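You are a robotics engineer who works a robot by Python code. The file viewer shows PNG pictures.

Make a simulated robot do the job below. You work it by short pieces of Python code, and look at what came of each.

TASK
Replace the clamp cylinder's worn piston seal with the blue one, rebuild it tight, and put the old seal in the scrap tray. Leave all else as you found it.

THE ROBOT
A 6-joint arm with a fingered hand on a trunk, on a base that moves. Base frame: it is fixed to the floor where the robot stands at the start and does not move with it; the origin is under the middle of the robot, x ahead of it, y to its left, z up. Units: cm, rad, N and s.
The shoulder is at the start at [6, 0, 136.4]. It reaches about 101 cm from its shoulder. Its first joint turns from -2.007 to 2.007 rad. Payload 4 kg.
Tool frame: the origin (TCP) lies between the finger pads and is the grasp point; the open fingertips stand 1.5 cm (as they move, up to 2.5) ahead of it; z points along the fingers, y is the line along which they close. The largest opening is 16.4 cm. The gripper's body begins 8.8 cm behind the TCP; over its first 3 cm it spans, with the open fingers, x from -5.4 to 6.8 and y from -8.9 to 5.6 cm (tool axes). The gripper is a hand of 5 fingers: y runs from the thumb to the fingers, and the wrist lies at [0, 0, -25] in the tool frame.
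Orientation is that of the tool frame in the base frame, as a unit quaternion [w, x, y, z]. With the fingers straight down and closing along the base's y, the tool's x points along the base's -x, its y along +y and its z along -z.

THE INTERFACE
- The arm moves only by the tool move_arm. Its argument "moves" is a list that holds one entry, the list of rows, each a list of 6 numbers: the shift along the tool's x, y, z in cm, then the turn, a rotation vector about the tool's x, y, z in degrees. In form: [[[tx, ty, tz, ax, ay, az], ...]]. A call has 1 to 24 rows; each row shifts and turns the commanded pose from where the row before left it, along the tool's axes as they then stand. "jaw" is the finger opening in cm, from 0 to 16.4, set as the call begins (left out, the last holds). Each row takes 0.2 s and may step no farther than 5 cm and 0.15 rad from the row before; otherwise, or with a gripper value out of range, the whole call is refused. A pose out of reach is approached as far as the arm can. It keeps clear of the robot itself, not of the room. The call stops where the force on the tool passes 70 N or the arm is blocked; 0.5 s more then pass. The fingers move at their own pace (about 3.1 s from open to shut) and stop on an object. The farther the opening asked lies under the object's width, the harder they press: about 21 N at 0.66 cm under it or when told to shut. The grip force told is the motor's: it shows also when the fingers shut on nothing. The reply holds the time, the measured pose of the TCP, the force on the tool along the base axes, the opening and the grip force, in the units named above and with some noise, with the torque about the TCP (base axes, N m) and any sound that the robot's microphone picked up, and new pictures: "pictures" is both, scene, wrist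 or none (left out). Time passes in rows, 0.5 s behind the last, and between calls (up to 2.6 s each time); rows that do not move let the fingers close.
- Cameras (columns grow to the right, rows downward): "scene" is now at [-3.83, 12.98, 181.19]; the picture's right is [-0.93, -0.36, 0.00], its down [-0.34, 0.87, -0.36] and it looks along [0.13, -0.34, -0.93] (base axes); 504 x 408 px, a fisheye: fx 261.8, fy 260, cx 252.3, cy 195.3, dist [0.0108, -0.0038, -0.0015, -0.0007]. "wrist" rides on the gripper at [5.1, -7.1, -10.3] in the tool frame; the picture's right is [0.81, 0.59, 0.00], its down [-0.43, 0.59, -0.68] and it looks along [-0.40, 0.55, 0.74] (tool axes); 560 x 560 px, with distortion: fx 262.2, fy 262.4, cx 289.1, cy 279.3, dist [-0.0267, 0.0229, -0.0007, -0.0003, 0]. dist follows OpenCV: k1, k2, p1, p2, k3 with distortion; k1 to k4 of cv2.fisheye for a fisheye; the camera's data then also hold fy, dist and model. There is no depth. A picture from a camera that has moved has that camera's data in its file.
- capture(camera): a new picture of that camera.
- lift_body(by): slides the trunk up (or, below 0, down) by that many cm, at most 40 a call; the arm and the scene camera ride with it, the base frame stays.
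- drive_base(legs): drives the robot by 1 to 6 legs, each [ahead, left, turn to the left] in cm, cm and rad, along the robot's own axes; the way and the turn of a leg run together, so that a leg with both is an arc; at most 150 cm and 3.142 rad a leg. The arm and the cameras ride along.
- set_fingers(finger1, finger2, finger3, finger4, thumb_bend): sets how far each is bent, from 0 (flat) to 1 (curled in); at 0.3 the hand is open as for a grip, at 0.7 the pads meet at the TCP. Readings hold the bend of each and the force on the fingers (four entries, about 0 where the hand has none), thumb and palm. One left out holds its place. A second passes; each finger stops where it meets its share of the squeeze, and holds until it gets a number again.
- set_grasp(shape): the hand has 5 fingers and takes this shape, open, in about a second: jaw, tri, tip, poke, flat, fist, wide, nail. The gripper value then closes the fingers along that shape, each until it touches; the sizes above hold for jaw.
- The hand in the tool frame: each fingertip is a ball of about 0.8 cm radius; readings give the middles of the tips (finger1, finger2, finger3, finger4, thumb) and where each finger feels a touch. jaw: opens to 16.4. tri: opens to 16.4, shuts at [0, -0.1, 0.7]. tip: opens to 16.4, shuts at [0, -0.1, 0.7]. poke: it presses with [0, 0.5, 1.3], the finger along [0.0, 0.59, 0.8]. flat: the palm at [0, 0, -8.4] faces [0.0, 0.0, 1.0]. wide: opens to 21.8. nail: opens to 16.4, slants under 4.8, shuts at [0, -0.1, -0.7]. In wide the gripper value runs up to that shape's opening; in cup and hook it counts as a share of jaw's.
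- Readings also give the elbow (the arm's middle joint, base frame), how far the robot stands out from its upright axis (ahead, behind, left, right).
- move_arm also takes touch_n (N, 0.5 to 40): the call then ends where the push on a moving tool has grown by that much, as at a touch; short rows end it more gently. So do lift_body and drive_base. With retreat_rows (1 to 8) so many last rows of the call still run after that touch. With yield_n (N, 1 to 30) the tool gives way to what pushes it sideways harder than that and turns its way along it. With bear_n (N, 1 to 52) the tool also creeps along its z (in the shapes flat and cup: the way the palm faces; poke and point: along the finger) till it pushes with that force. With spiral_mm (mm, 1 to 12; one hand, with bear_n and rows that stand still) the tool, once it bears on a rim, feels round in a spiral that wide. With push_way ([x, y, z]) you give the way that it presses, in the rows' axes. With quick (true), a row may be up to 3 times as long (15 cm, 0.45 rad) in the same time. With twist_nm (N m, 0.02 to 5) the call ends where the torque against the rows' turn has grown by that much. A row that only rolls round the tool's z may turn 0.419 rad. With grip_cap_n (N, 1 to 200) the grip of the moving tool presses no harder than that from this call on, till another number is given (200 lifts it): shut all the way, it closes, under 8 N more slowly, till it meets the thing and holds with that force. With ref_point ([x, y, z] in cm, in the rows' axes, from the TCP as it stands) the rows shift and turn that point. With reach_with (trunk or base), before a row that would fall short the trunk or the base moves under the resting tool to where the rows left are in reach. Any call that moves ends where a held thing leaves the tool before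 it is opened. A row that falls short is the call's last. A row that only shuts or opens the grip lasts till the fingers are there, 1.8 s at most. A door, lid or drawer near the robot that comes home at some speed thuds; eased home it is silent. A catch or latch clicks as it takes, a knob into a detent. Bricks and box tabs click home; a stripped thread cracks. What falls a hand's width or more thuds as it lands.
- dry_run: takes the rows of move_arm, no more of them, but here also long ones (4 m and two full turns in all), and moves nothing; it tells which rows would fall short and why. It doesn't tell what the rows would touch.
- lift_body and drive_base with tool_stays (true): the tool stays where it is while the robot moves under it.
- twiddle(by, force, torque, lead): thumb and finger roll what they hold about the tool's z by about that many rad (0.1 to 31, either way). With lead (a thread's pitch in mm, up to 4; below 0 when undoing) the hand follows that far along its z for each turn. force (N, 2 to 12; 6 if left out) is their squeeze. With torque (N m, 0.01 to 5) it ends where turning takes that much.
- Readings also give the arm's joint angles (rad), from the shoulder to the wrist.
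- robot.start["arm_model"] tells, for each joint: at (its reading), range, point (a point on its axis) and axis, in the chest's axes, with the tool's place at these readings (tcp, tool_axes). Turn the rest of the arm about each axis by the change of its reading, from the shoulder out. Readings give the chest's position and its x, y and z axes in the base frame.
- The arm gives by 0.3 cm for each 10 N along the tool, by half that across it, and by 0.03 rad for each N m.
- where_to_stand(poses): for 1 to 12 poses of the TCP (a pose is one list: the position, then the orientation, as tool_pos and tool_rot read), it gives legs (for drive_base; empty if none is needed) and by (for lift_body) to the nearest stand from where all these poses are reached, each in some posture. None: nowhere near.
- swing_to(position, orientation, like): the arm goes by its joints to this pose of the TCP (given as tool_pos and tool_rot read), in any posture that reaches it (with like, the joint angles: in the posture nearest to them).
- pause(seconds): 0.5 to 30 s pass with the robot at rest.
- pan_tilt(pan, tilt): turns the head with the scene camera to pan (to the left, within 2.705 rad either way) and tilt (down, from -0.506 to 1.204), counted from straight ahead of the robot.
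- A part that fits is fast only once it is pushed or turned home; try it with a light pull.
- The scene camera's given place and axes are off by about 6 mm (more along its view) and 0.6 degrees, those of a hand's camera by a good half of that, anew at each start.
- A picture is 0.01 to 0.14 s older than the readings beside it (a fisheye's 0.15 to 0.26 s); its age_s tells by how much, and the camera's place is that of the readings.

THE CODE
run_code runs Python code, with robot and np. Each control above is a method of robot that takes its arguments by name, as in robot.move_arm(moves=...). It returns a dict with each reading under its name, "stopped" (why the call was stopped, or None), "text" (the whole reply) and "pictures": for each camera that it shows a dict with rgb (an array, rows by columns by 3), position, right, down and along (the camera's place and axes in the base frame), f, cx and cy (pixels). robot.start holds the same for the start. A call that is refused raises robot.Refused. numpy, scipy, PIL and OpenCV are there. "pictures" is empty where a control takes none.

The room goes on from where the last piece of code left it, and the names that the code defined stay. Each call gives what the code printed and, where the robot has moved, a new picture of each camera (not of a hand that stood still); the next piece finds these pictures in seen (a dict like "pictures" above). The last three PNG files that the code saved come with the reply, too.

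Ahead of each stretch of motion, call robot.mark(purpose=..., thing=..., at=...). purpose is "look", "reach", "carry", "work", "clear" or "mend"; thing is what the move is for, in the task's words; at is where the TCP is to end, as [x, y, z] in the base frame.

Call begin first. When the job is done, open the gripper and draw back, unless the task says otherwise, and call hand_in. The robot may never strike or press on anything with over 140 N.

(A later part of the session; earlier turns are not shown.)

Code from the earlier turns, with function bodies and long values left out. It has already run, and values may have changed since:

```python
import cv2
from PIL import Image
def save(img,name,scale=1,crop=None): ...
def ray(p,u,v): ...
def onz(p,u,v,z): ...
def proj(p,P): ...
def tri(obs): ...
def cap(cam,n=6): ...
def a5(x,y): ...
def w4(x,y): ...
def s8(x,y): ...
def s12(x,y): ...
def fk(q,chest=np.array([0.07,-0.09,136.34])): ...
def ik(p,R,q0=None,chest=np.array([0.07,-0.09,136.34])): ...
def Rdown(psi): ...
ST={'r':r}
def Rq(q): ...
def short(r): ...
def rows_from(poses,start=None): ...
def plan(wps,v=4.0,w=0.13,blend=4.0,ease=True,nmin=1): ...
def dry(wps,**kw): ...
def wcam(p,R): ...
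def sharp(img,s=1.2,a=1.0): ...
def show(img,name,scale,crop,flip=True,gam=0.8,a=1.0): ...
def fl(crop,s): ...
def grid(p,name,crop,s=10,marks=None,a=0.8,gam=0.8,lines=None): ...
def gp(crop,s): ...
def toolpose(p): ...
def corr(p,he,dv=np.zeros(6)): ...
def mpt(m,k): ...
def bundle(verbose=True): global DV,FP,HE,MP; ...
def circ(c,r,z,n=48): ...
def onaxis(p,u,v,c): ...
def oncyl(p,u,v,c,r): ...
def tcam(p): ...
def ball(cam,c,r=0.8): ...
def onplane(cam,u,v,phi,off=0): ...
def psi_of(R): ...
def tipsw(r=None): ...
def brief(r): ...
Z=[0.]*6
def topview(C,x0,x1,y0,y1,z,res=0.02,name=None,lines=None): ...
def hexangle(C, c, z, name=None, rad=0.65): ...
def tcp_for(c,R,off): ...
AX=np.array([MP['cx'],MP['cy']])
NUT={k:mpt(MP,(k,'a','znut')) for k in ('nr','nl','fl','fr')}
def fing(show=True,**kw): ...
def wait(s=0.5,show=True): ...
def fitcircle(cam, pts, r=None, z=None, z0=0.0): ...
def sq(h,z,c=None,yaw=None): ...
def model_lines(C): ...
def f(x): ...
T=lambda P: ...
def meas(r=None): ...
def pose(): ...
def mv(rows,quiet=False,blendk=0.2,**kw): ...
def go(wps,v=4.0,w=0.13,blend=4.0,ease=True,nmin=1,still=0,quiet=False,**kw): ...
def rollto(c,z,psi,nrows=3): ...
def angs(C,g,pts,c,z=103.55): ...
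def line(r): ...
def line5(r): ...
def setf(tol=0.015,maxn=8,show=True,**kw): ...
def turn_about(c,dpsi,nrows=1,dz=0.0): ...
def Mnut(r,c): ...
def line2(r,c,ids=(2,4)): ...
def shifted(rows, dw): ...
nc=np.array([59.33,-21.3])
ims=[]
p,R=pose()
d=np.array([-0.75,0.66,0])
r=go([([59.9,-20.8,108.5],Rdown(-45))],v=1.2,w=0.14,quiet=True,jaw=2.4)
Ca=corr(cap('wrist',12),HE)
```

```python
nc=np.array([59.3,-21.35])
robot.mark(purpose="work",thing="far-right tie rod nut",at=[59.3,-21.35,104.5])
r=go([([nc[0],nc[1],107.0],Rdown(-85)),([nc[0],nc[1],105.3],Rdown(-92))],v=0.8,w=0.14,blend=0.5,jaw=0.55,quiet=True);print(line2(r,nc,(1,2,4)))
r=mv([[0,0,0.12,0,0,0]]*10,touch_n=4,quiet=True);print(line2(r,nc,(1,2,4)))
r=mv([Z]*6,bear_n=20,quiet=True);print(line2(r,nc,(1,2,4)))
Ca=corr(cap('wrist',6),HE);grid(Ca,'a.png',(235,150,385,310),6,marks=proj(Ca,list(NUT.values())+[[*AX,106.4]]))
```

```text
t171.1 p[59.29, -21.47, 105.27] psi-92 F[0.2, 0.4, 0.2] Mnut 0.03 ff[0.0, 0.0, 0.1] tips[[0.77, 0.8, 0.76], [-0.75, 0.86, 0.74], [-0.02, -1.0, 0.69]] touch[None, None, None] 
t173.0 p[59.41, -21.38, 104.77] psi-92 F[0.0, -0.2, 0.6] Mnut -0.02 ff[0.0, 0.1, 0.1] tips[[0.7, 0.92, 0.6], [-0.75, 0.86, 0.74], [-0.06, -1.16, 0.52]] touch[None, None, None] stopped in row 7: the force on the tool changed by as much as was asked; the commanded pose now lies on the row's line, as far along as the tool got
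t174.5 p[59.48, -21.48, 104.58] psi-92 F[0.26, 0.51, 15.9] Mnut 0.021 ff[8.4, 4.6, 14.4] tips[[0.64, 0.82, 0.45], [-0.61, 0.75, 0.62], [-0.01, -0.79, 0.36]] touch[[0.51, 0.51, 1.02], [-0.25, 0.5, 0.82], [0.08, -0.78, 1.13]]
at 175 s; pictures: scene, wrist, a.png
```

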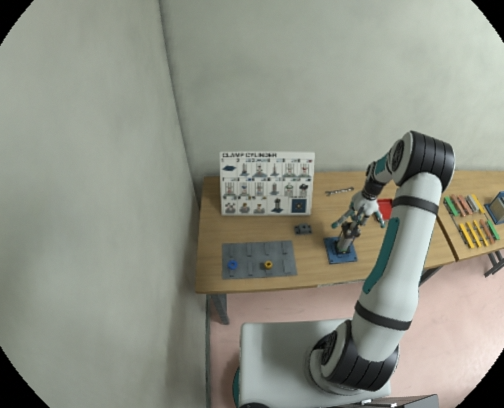

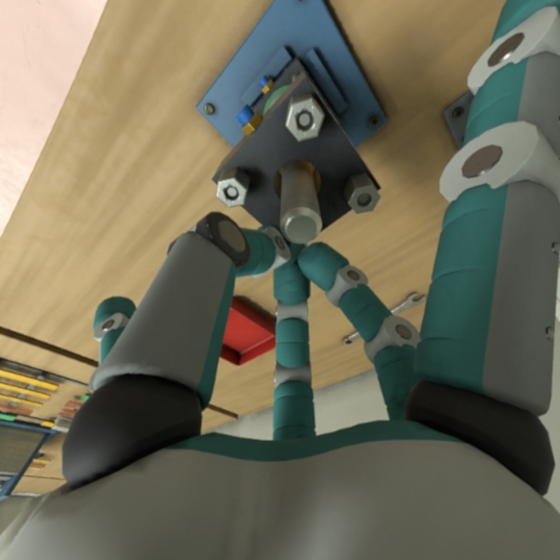

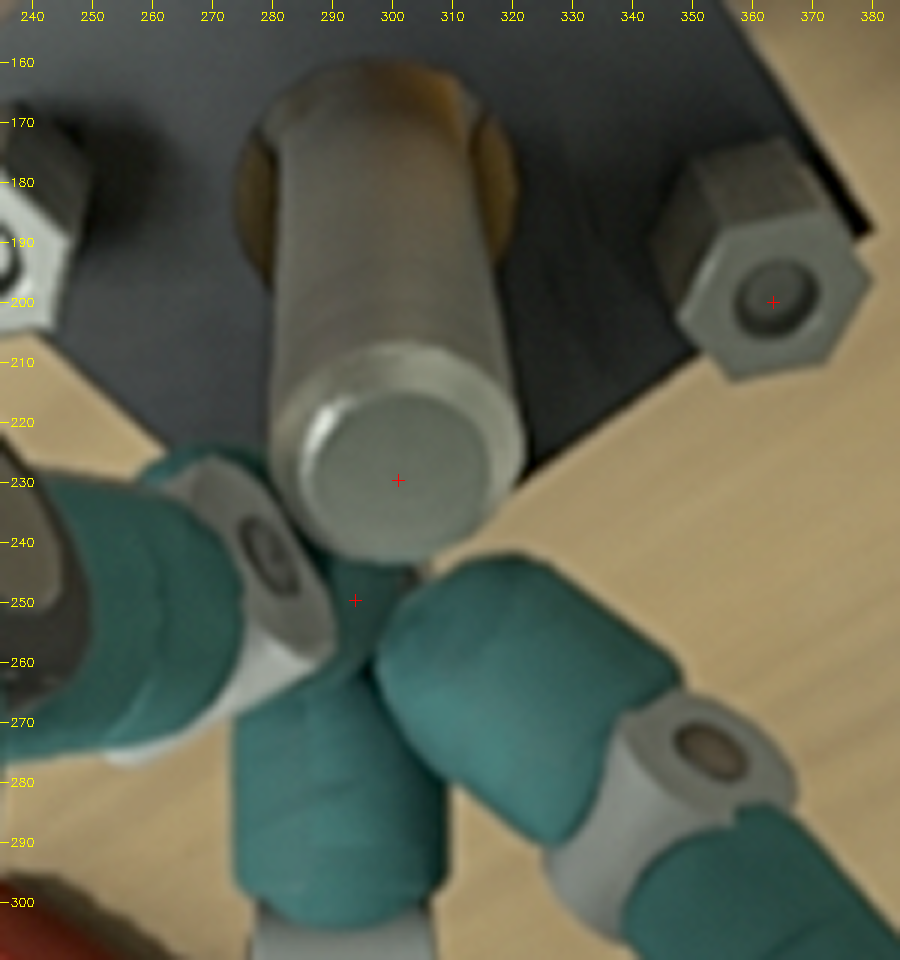

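```python
r=mv([Z]*4,bear_n=40,quiet=True);print(line2(r,nc,(1,2,4)))
for i in range(3):
    if r['stopped'] or abs(r['tool_pos'][2]-104.4)>0.7: break
    r=mv([[0,0,0,0,0,-10.5]]*2+[Z,Z],bear_n=40,quiet=True);print(line2(r,nc,(1,2,4)))
Ca=corr(cap('wrist',6),HE);grid(Ca,'a.png',(235,150,385,310),6,marks=proj(Ca,list(NUT.values())+[[*AX,106.4]]))
```

```text
t175.8 p[59.32, -21.44, 104.47] psi-92 F[-2.93, 1.31, 34.33] Mnut 0.008 ff[11.1, 7.6, 30.6] tips[[0.7, 0.9, 0.49], [-0.56, 0.79, 0.55], [-0.02, -0.77, 0.28]] touch[[0.42, 0.54, 0.97], [-0.43, 0.42, 1.02], [0.11, -0.68, 0.92]] 
t176.8 p[59.31, -21.39, 104.44] psi-71 F[-4.25, 3.36, 39.82] Mnut -0.101 ff[10.9, 9.5, 32.8] tips[[0.42, 0.99, 0.52], [-0.9, 0.55, 0.62], [-0.06, -0.75, 0.21]] touch[[0.36, 0.6, 0.96], [-0.51, 0.4, 0.92], [0.16, -0.58, 1.02]] 
t177.9 p[59.33, -21.47, 104.28] psi-50 F[-4.81, 3.0, 39.42] Mnut -0.145 ff[12.2, 10.5, 35.7] tips[[0.17, 1.13, 0.51], [-1.07, 0.54, 0.6], [0.01, -0.55, 0.17]] touch[[0.13, 0.79, 0.93], [-0.69, 0.41, 1.0], [-0.02, -0.58, 0.99]] 
t178.9 p[59.38, -21.55, 104.43] psi-29 F[-3.58, 1.4, 40.35] Mnut -0.076 ff[14.4, 10.8, 31.0] tips[[0.12, 1.15, 0.45], [-1.15, 0.38, 0.7], [0.01, -0.55, 0.17]] touch[[0.02, 0.88, 0.92], [-0.86, 0.42, 0.9], [0.05, -0.49, 0.91]]
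at 179 s; pictures: scene, wrist, a.png
```

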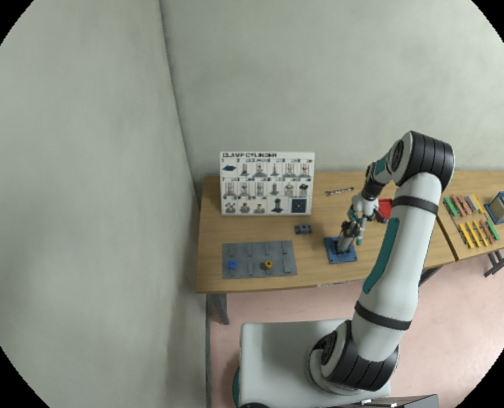

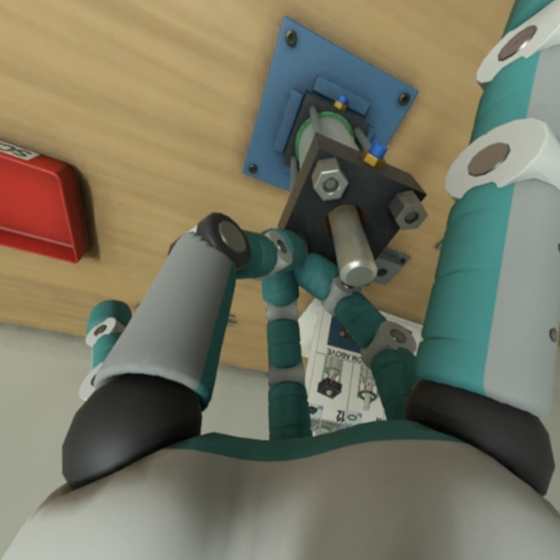

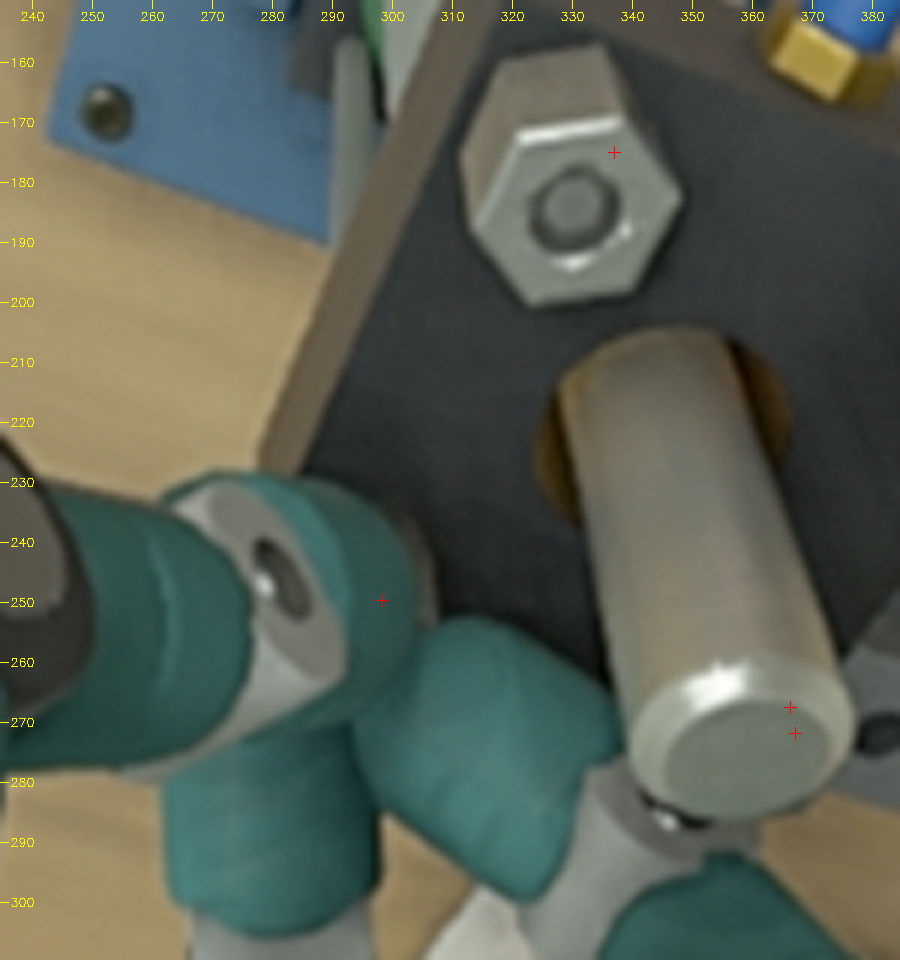

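```python
p,R=pose()
r=go([(p+[-0.35,0.2,0.3],R),(p+[-0.35,0.2,1.6],R)],v=0.25,blend=0.2,quiet=True);print(line2(r,nc,(1,2,4)))
r=go([([nc[0]+0.3,nc[1],106.8],Rdown(-60))],v=0.8,w=0.14,quiet=True);print(line2(r,nc,(1,2,4)))
Ca=corr(cap('wrist',12),HE)
Image.fromarray(np.hstack([hexangle(Ca,NUT[k],103.55) for k in ('nl','nr','fl','fr')])).save('b.png')
```

```text
t181.2 p[59.3, -21.37, 104.72] psi-29 F[2.5, -1.0, 7.8] Mnut -0.05 ff[5.0, 8.2, 10.7] tips[[0.23, 0.92, 0.47], [-0.99, 0.4, 0.6], [0.1, -0.75, 0.47]] touch[[0.38, 0.6, 1.21], [-0.69, 0.47, 1.13], [0.05, -0.58, 1.12]] 
t182.4 p[59.06, -21.39, 105.21] psi-45 F[0.0, 0.7, 0.6] Mnut -0.032 ff[0.1, 0.0, 0.0] tips[[0.65, 0.89, 0.68], [-0.75, 0.95, 0.67], [0.0, -1.02, 0.63]] touch[None, None, None] stopped in row 4: the held thing left the tool; the commanded pose is now the measured one
at 182 s; pictures: scene, wrist, b.png
```

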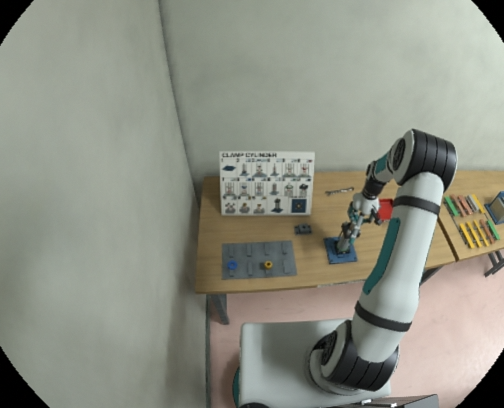

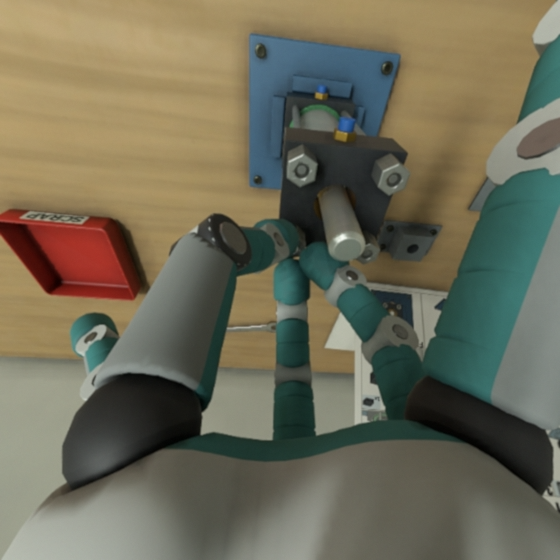

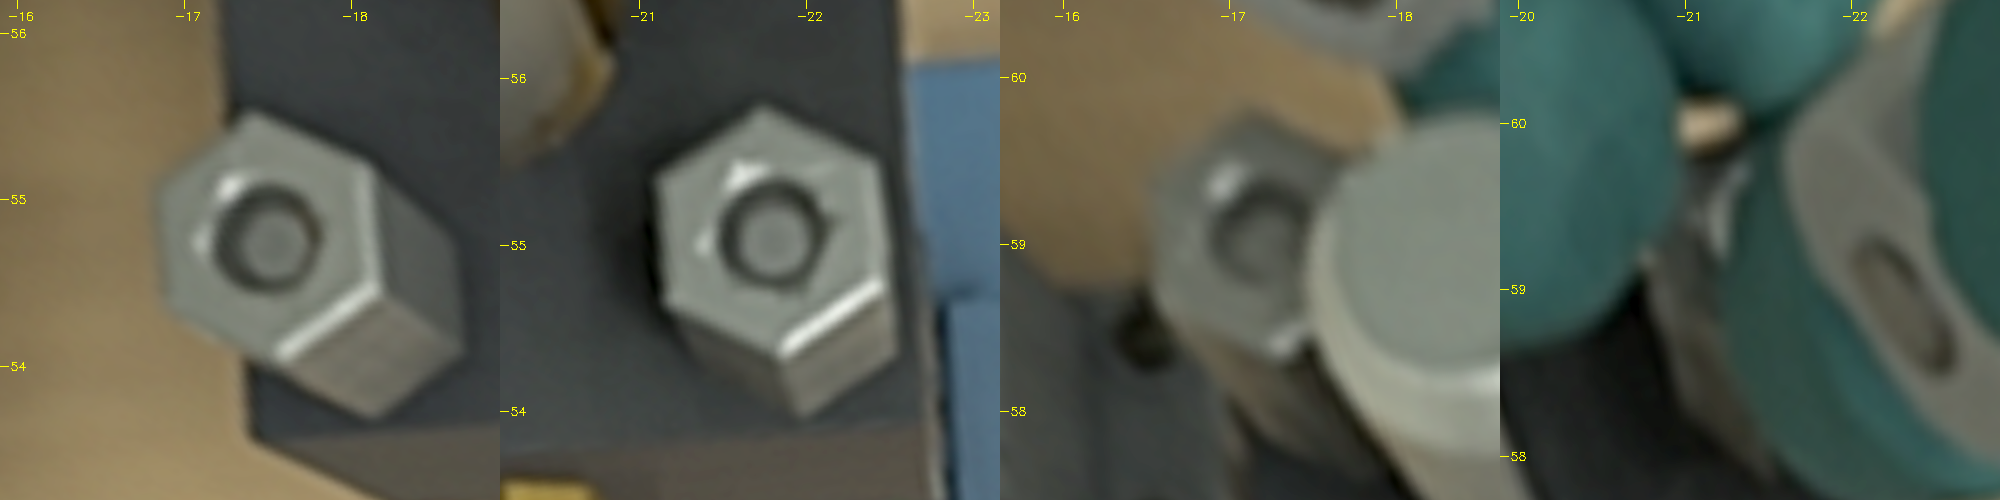

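```python
r=mv([Z],jaw=2.4,quiet=True)
Ca=corr(cap('wrist',12),HE)
Image.fromarray(np.hstack([hexangle(Ca,NUT[k],103.55) for k in ('nl','nr','fl','fr')])).save('b.png')
grid(Ca,'a.png',(260,140,420,290),8)
```

```text
at 183 s; pictures: scene, wrist, b.png, a.png
```

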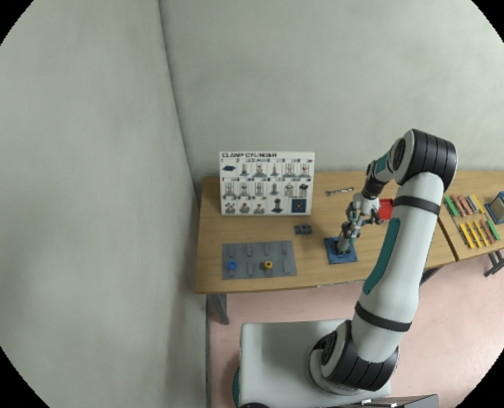

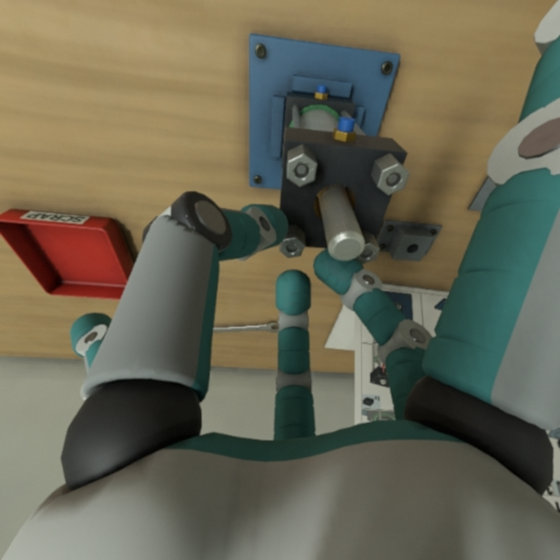

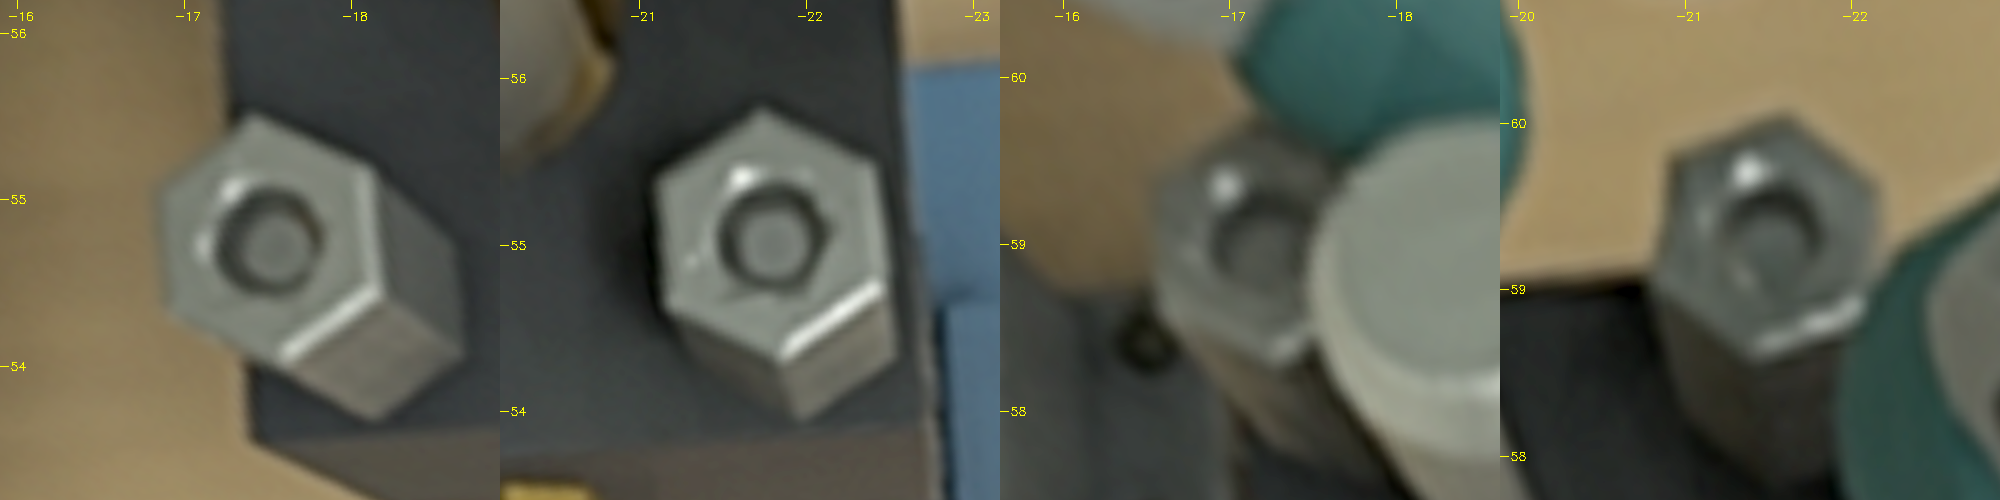

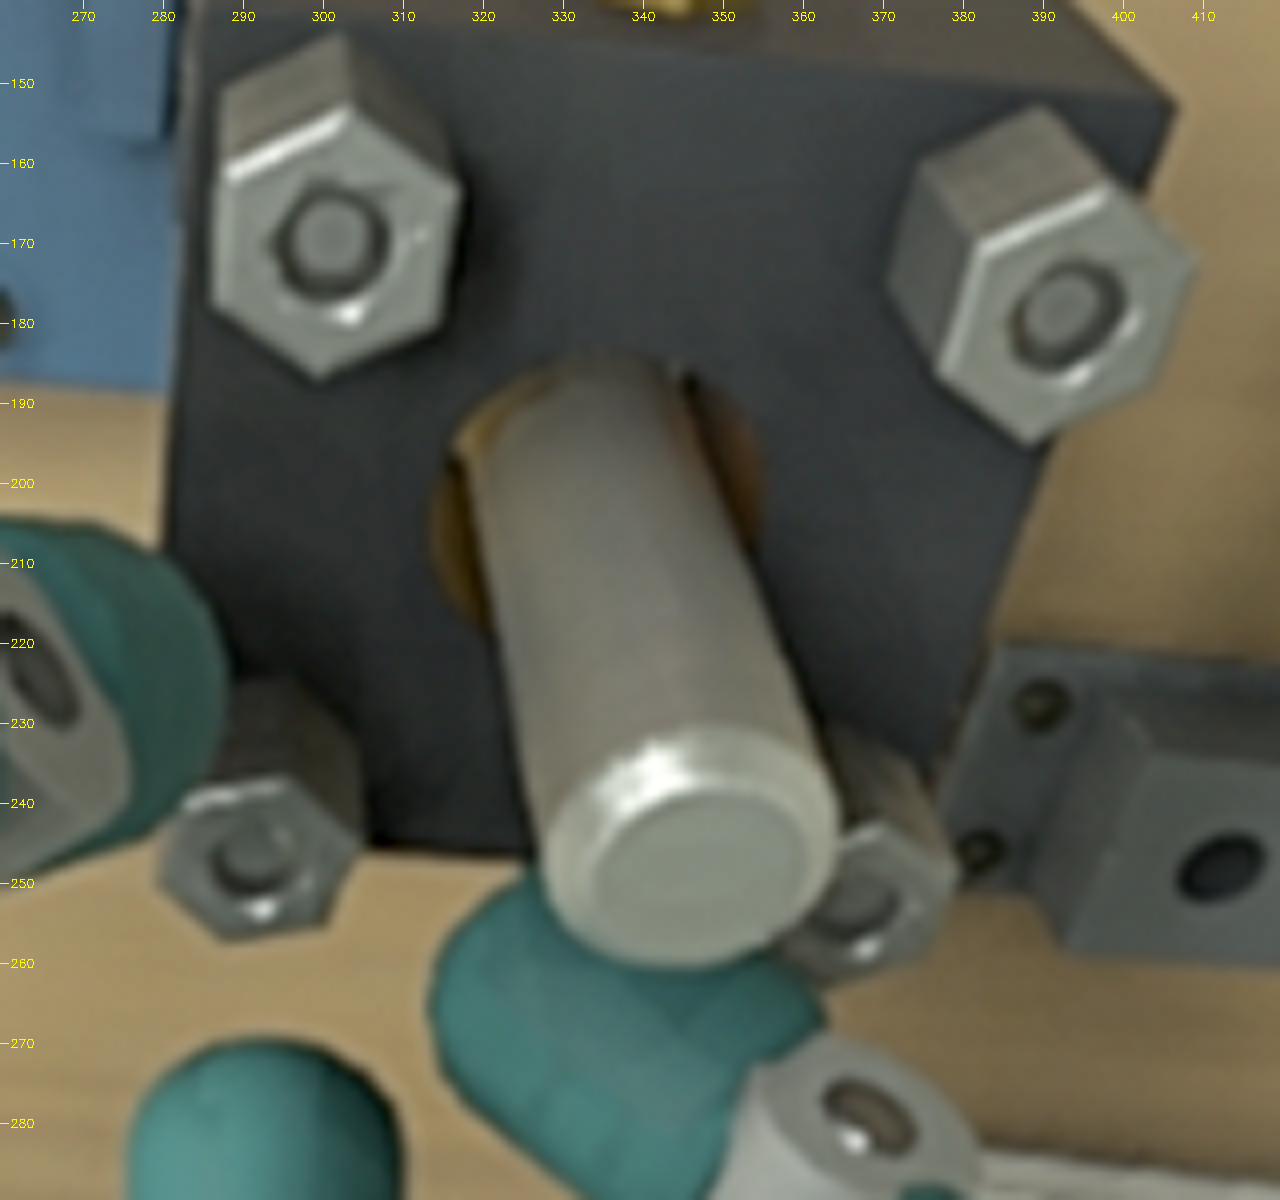

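```python
Ca=corr(cap('wrist',24),HE)
grid(Ca,'a.png',(270,215,320,265),20,a=1.2)
S=cap('scene',8);save(S['rgb'],'b.png',3,(180,120,504,320))
print(ST['r']['text'])
```

```text
time_s: 183.2
tool_pos: [59.04, -21.38, 105.23]
tool_rot: [-0.002, 0.379, 0.925, -0.001]
force: [0.0, -0.9, 0.7]
mean force: [-0.11, -0.08, -0.04]
moment: [0.04, -0.03, 0.02]
grip_width: 2.35
grasp_force: 0.1
shape: tip
bend: [0.0, 0.65, 0.64, 0.0, 0.64]
finger forces: [0.0, 0.0, 0.0, 0.0, 0.0, 0.1]
fingertips: [[11.24, -3.63, -1.1], [1.21, 1.65, 0.59], [-1.06, 1.59, 0.71], [-11.23, -3.61, -1.07], [0.03, -2.01, 0.58]]
joint angles: [0.382, 0.789, 0.0, 1.644, -0.003, 0.712, -1.173]
elbow: [31.72, -10.57, 158.57]
joints allow a turn about the tool's z of: [4.189, -1.745]
trunk travel left (down, up): [-89.2, 9.8]
robot x, y, heading: [0.49, -0.26, -0.003]
stands out: [65.8, 30.8, 30.8, 33.2]
chest position: [0.21, 0.07, 136.39]
chest axes: [[1.0, 0.0, -0.0018], [0.0, 1.0, 0.0], [0.0018, 0.0, 1.0]]
head pan, tilt: [-0.002, 0.848]
at 183 s; pictures: a.png, b.png
```

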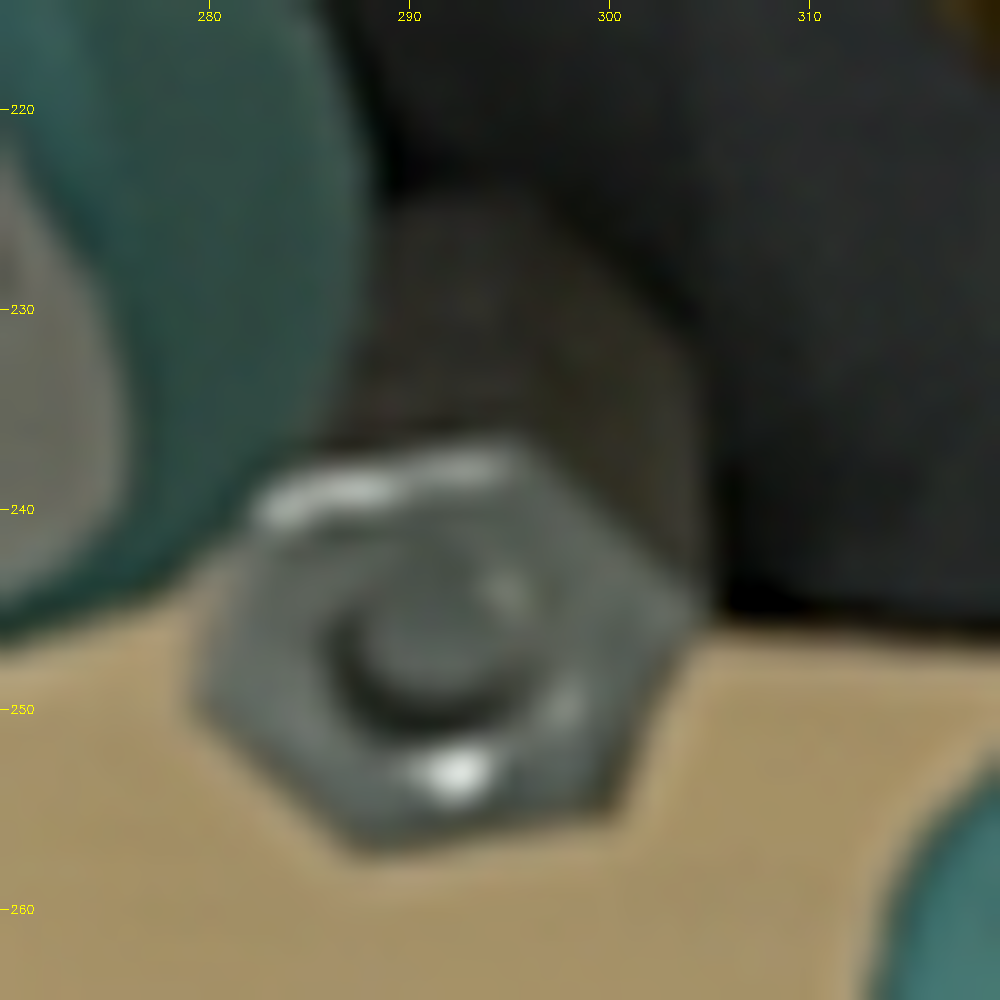

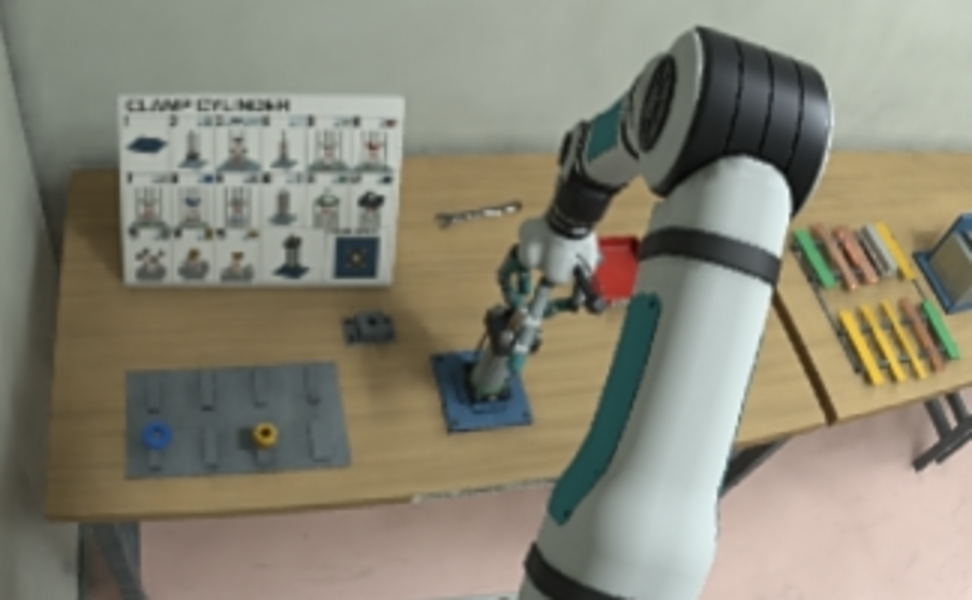

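```python
ST['cmd']=meas()
n=NUT['nl'];nc=np.array([54.72,-17.44]);p,R=pose()
robot.mark(purpose="reach",thing="near-left tie rod nut",at=[54.72,-17.44,104.5])
r=go([([p[0],p[1],108.6],Rdown(-47)),([nc[0],nc[1],108.6],Rdown(-54)),([nc[0],nc[1],105.3],Rdown(-55))],v=1.5,w=0.14,blend=1.2,jaw=0.8,quiet=True);print(line2(r,nc,(1,2,4)))
robot.mark(purpose="work",thing="near-left tie rod nut",at=[54.72,-17.44,104.4])
r=mv([[0,0,0.12,0,0,0]]*12,touch_n=4,quiet=True);print(line2(r,nc,(1,2,4)))
r=mv([Z]*8,bear_n=48,quiet=True);print(line2(r,nc,(1,2,4)))
ims=[]
for i in range(4):
    if r['stopped'] or r['tool_pos'][2]<103.85: break
    r=mv([[-0.03,0,0,0,0,-8]]*2+[Z,Z],bear_n=48,quiet=True);print(line2(r,nc,(1,2,4)))
    C=corr(cap('wrist',4),HE);ims.append(grid(C,None,(200,160,330,320),3,marks=proj(C,list(NUT.values()))))
Image.fromarray(np.hstack(ims)).save('a.png')
```

```text
t185.3 p[54.76, -17.12, 105.31] psi-55 F[-1.3, 0.5, -0.6] Mnut 0.024 ff[0.0, 0.0, 0.1] tips[[0.79, 0.89, 0.69], [-0.65, 0.98, 0.57], [0.02, -1.23, 0.68]] touch[None, None, None] 
t187.6 p[54.77, -17.33, 104.56] psi-55 F[-0.7, 0.8, 1.3] Mnut 0.001 ff[0.0, 0.0, 1.0] tips[[0.78, 1.07, 0.65], [-0.71, 1.04, 0.71], [0.0, -1.21, 0.64]] touch[None, None, [-0.05, -0.79, 1.05]] stopped in row 9: the force on the tool changed by as much as was asked; the commanded pose now lies on the row's line, as far along as the tool got
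t190.1 p[54.9, -17.14, 102.9] psi-55 F[-4.25, 4.03, 27.93] Mnut 0.02 ff[0.1, 0.0, 0.1] tips[[0.67, 0.18, 0.27], [-0.25, 0.51, 0.2], [-0.02, -0.14, 0.15]] touch[None, None, None] stopped in row 8: the force on the tool passed its limit at 90 N (the readings are from after the stop); the commanded pose is now the measured one
Traceback (most recent call last):
  File "code69", line 14, in <module>
    Image.fromarray(np.hstack(ims)).save('a.png')
                    ~~~~~~~~~^^^^^
ValueError: need at least one array to concatenate
at 190 s; hardest force stop 90 N; pictures: scene, wrist
```

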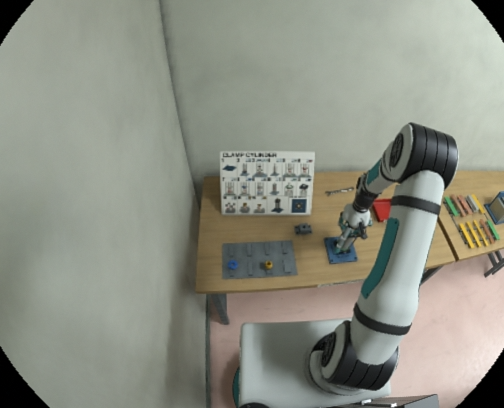

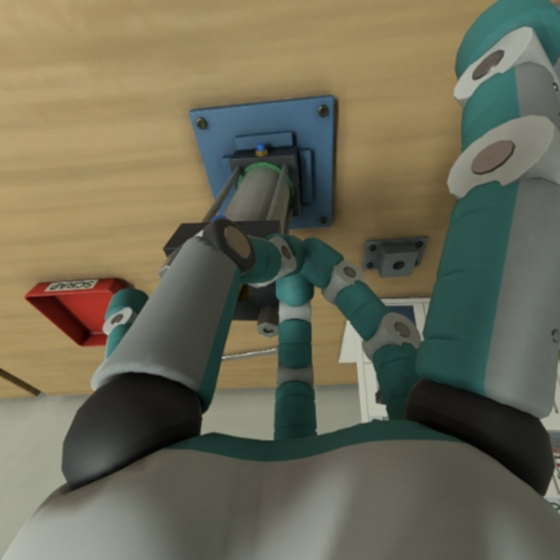

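```python
Ca=corr(cap('wrist',8),HE)
grid(Ca,'a.png',(150,80,360,350),5,lines=model_lines(Ca))
S=cap('scene',6);grid(S,'b.png',(300,190,400,280),8)
print(ST['r']['text']);print(tipsw().round(2))
```

```text
time_s: 190.1
tool_pos: [54.9, -17.14, 102.9]
tool_rot: [0.0, 0.465, 0.885, -0.001]
force: [0.0, 1.1, 0.3]
mean force: [-4.25, 4.03, 27.93]
moment: [-0.05, 0.05, 0.0]
grip_width: 0.95
grasp_force: 18.6
shape: tip
bend: [0.23, 0.72, 0.72, 0.23, 0.68]
finger forces: [0.1, 0.1, 0.0, 0.0, 0.1, 0.0]
fingertips: [[9.36, -3.15, 0.3], [0.67, 0.18, 0.27], [-0.25, 0.51, 0.2], [-9.32, -3.05, 0.32], [-0.02, -0.14, 0.15]]
joint angles: [0.339, 0.735, 0.0, 1.834, 0.0, 0.572, -0.942]
elbow: [30.92, -8.73, 160.13]
joints allow a turn about the tool's z of: [3.84, -2.094]
trunk travel left (down, up): [-89.2, 9.8]
robot x, y, heading: [0.51, -0.27, -0.003]
stands out: [60.8, 30.8, 30.8, 30.8]
chest position: [0.26, 0.08, 136.29]
chest axes: [[1.0, -0.0003, -0.0015], [0.0003, 1.0, -0.0006], [0.0015, 0.0006, 1.0]]
head pan, tilt: [-0.002, 0.848]
stops so far: 1, the hardest at 90 N
stopped in row 8: the force on the tool passed its limit at 90 N (the readings are from after the stop); the commanded pose is now the measured one
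[[ 47.   -11.22 102.6 ]
 [ 54.67 -16.49 102.63]
 [ 55.46 -17.06 102.7 ]
 [ 57.68 -26.55 102.59]
 [ 54.8  -17.24 102.75]]
at 191 s; pictures: a.png, b.png
```

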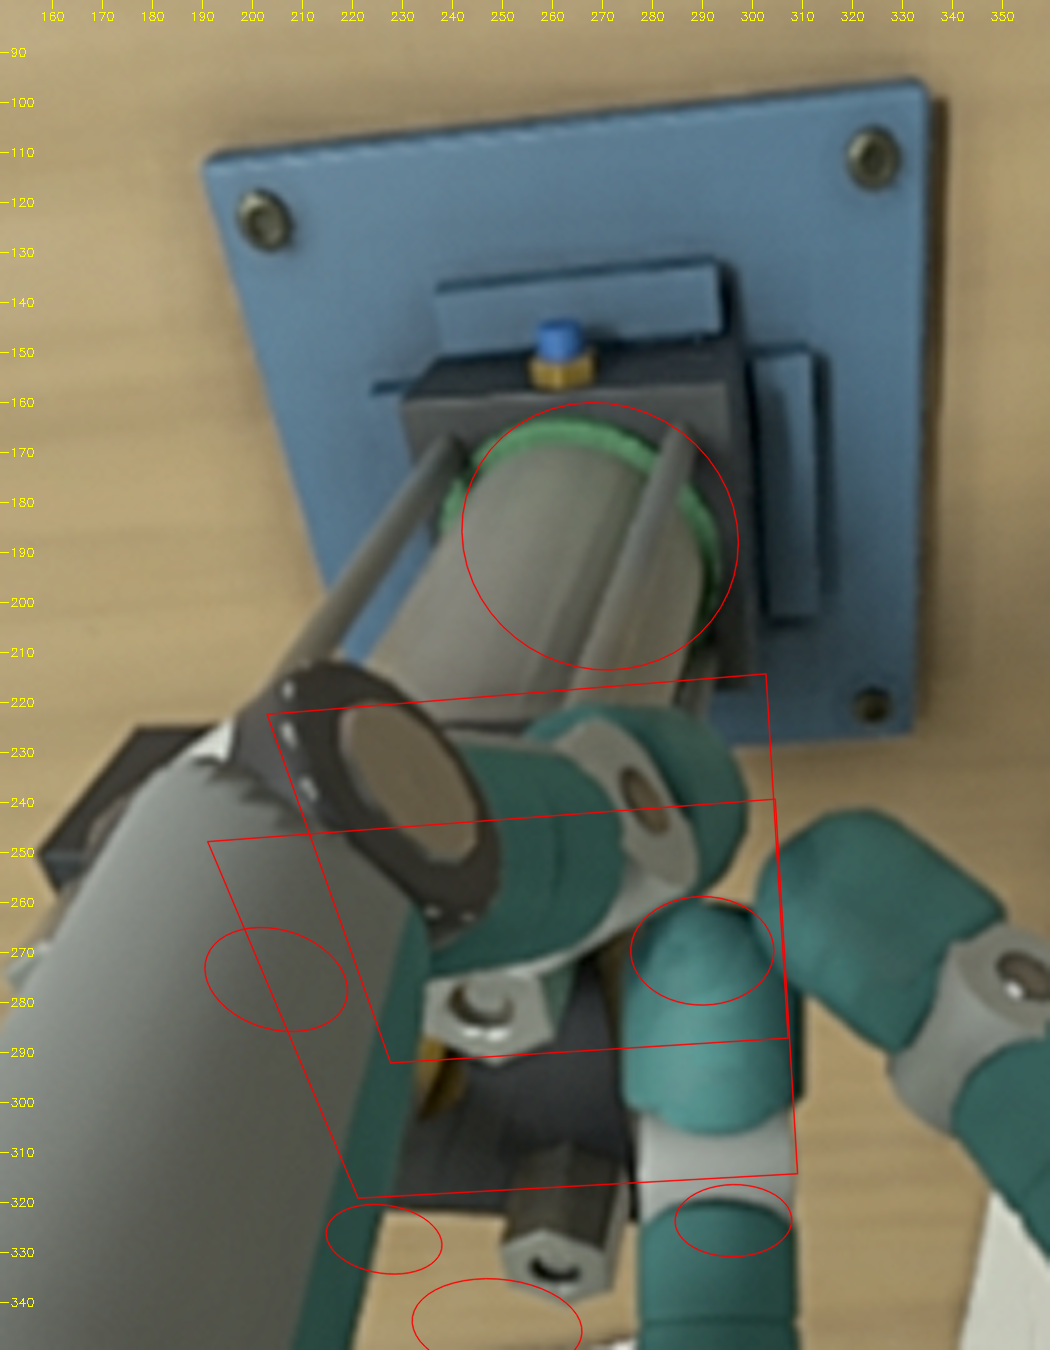

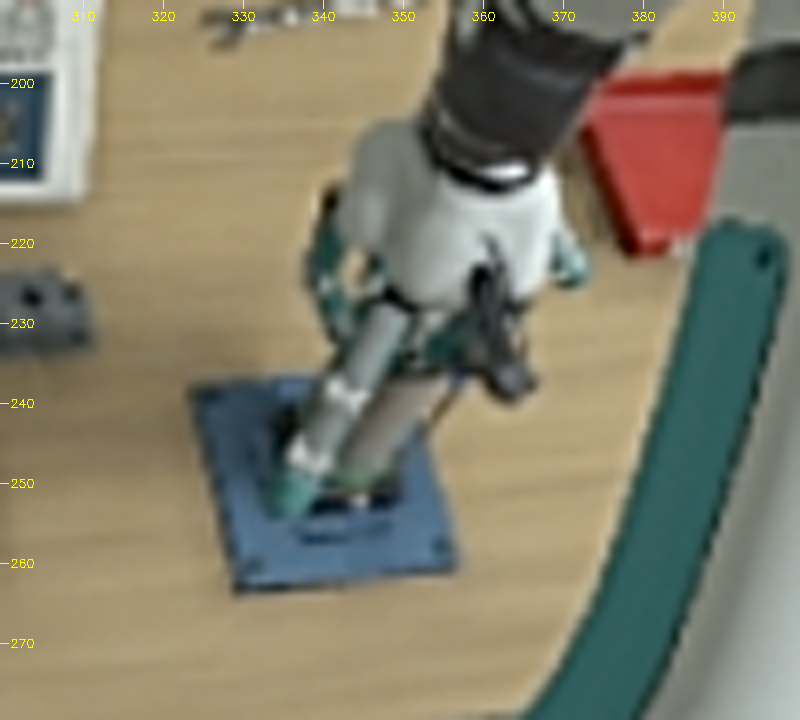

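```python
import inspect
print(pose(), meas())
```

```text
(array([ 54.9 , -17.14, 102.9 ]), array([[-5.67312455e-01,  8.23502103e-01, -9.30510850e-04],
       [ 8.23502103e-01,  5.67310453e-01, -1.77097226e-03],
       [-9.30510850e-04, -1.77097226e-03, -9.99997999e-01]])) (array([ 54.9 , -17.14, 102.9 ]), array([[-5.67312455e-01,  8.23502103e-01, -9.30510850e-04],
       [ 8.23502103e-01,  5.67310453e-01, -1.77097226e-03],
       [-9.30510850e-04, -1.77097226e-03, -9.99997999e-01]]))
at 191 s; pictures: none, as the robot has not moved
```

```python
S=cap('scene',4);W=cap('wrist',4);C=corr(W,HE)
Image.fromarray(cv2.resize(S['rgb'],None,fx=2,fy=2,interpolation=cv2.INTER_CUBIC)).save('s.png')
grid(C,'w.png',(0,0,560,560),s=2,lines=model_lines(C))
print(ST['r']['text'])
```

```text
time_s: 190.1
tool_pos: [54.9, -17.14, 102.9]
tool_rot: [0.0, 0.465, 0.885, -0.001]
force: [0.0, 1.1, 0.3]
mean force: [-4.25, 4.03, 27.93]
moment: [-0.05, 0.05, 0.0]
grip_width: 0.95
grasp_force: 18.6
shape: tip
bend: [0.23, 0.72, 0.72, 0.23, 0.68]
finger forces: [0.1, 0.1, 0.0, 0.0, 0.1, 0.0]
fingertips: [[9.36, -3.15, 0.3], [0.67, 0.18, 0.27], [-0.25, 0.51, 0.2], [-9.32, -3.05, 0.32], [-0.02, -0.14, 0.15]]
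joint angles: [0.339, 0.735, 0.0, 1.834, 0.0, 0.572, -0.942]
elbow: [30.92, -8.73, 160.13]
joints allow a turn about the tool's z of: [3.84, -2.094]
trunk travel left (down, up): [-89.2, 9.8]
robot x, y, heading: [0.51, -0.27, -0.003]
stands out: [60.8, 30.8, 30.8, 30.8]
chest position: [0.26, 0.08, 136.29]
chest axes: [[1.0, -0.0003, -0.0015], [0.0003, 1.0, -0.0006], [0.0015, 0.0006, 1.0]]
head pan, tilt: [-0.002, 0.848]
stops so far: 1, the hardest at 90 N
stopped in row 8: the force on the tool passed its limit at 90 N (the readings are from after the stop); the commanded pose is now the measured one
at 191 s; pictures: s.png, w.png
```

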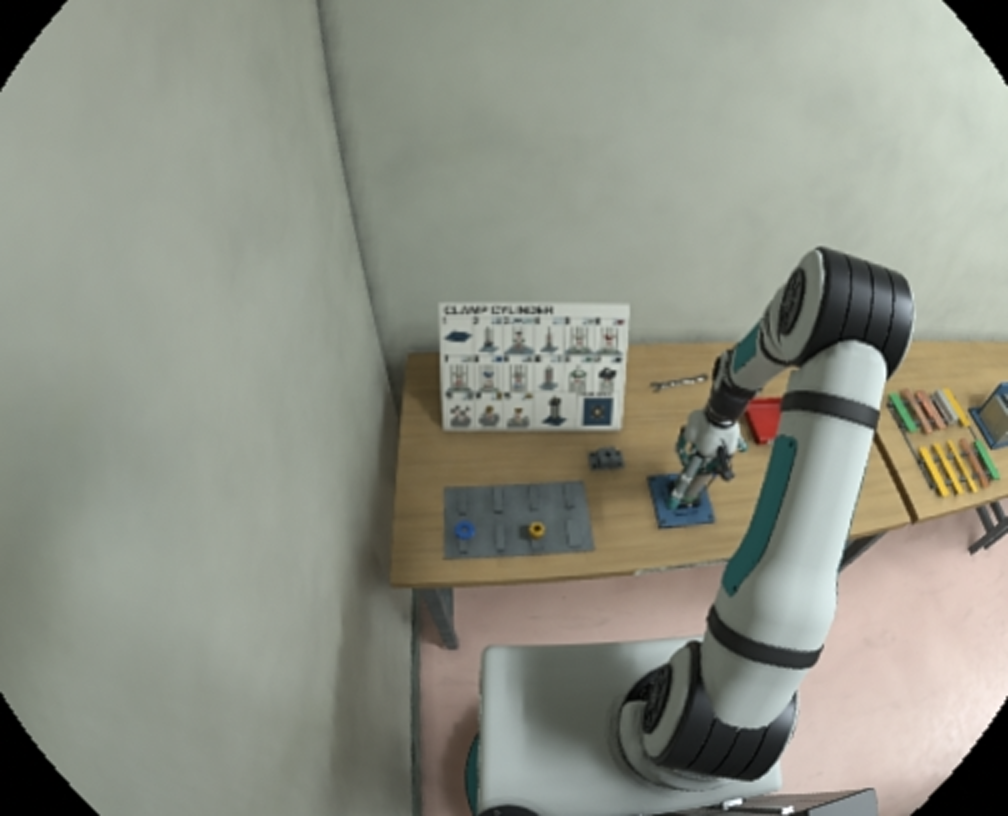

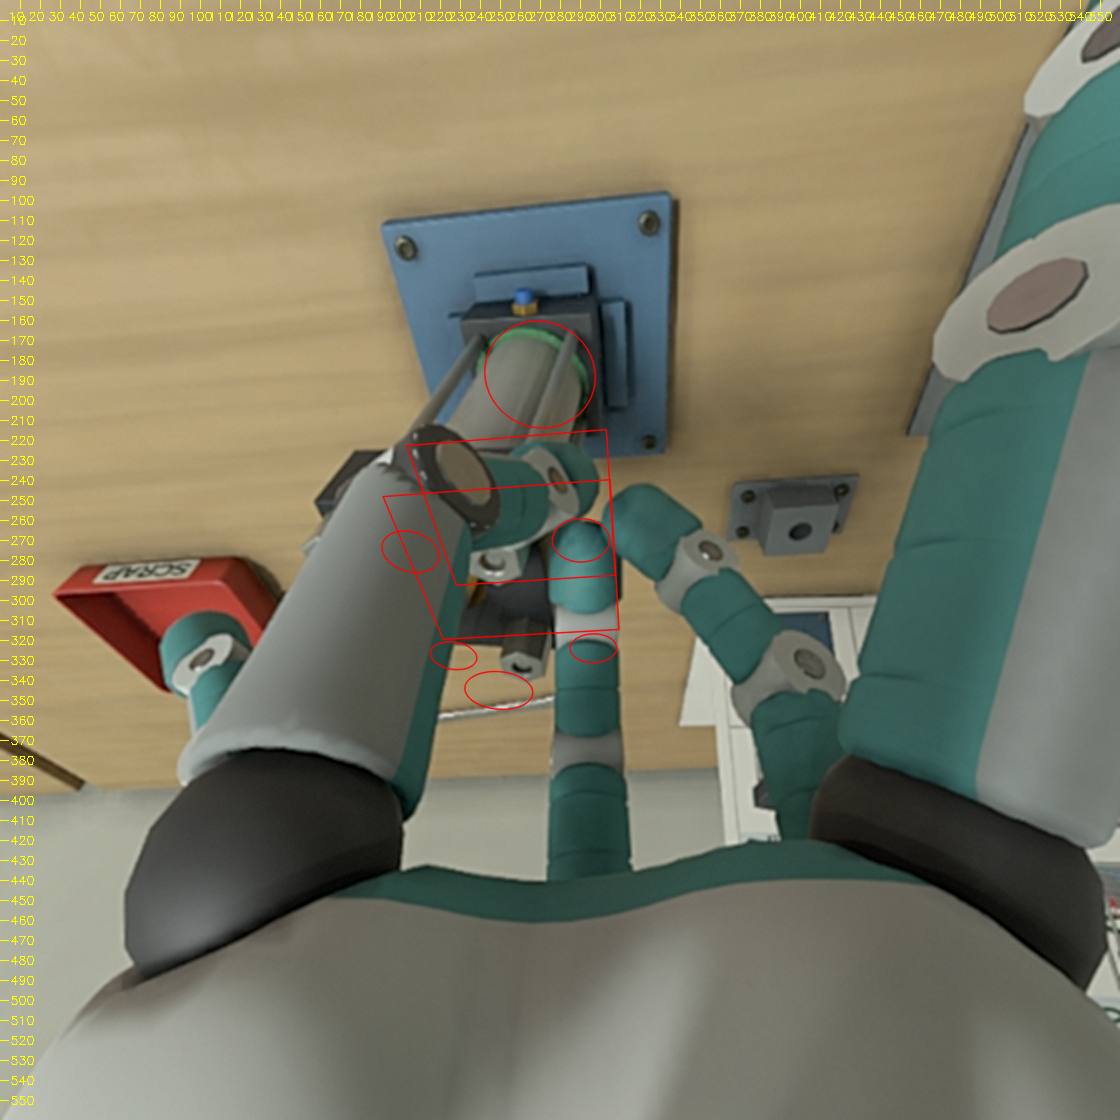

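```python
p,R=pose()
robot.mark(purpose='mend',thing='clamp cylinder (ease it back upright)',at=[p[0],p[1]+3.2,p[2]+0.1])
r=go([(p+[0,3.2,0.1],R)],v=0.22,still=1)
W=cap('wrist',4);C=corr(W,HE)
grid(C,'w.png',(130,100,400,400),s=4,lines=model_lines(C))
```

```text
t 194.2 p [54.84, -13.86, 102.94] psi -55.5 F [0.0, 0.0, 0.2] M [-0.02, 0.01, 0.01] w 0.7 gf 0.1 ff [0.0, 0.0, 0.0, 0.1, 0.0, 0.1] 
   >> stops so far: 1, the hardest at 90 N
at 194 s; pictures: scene, wrist, w.png
```

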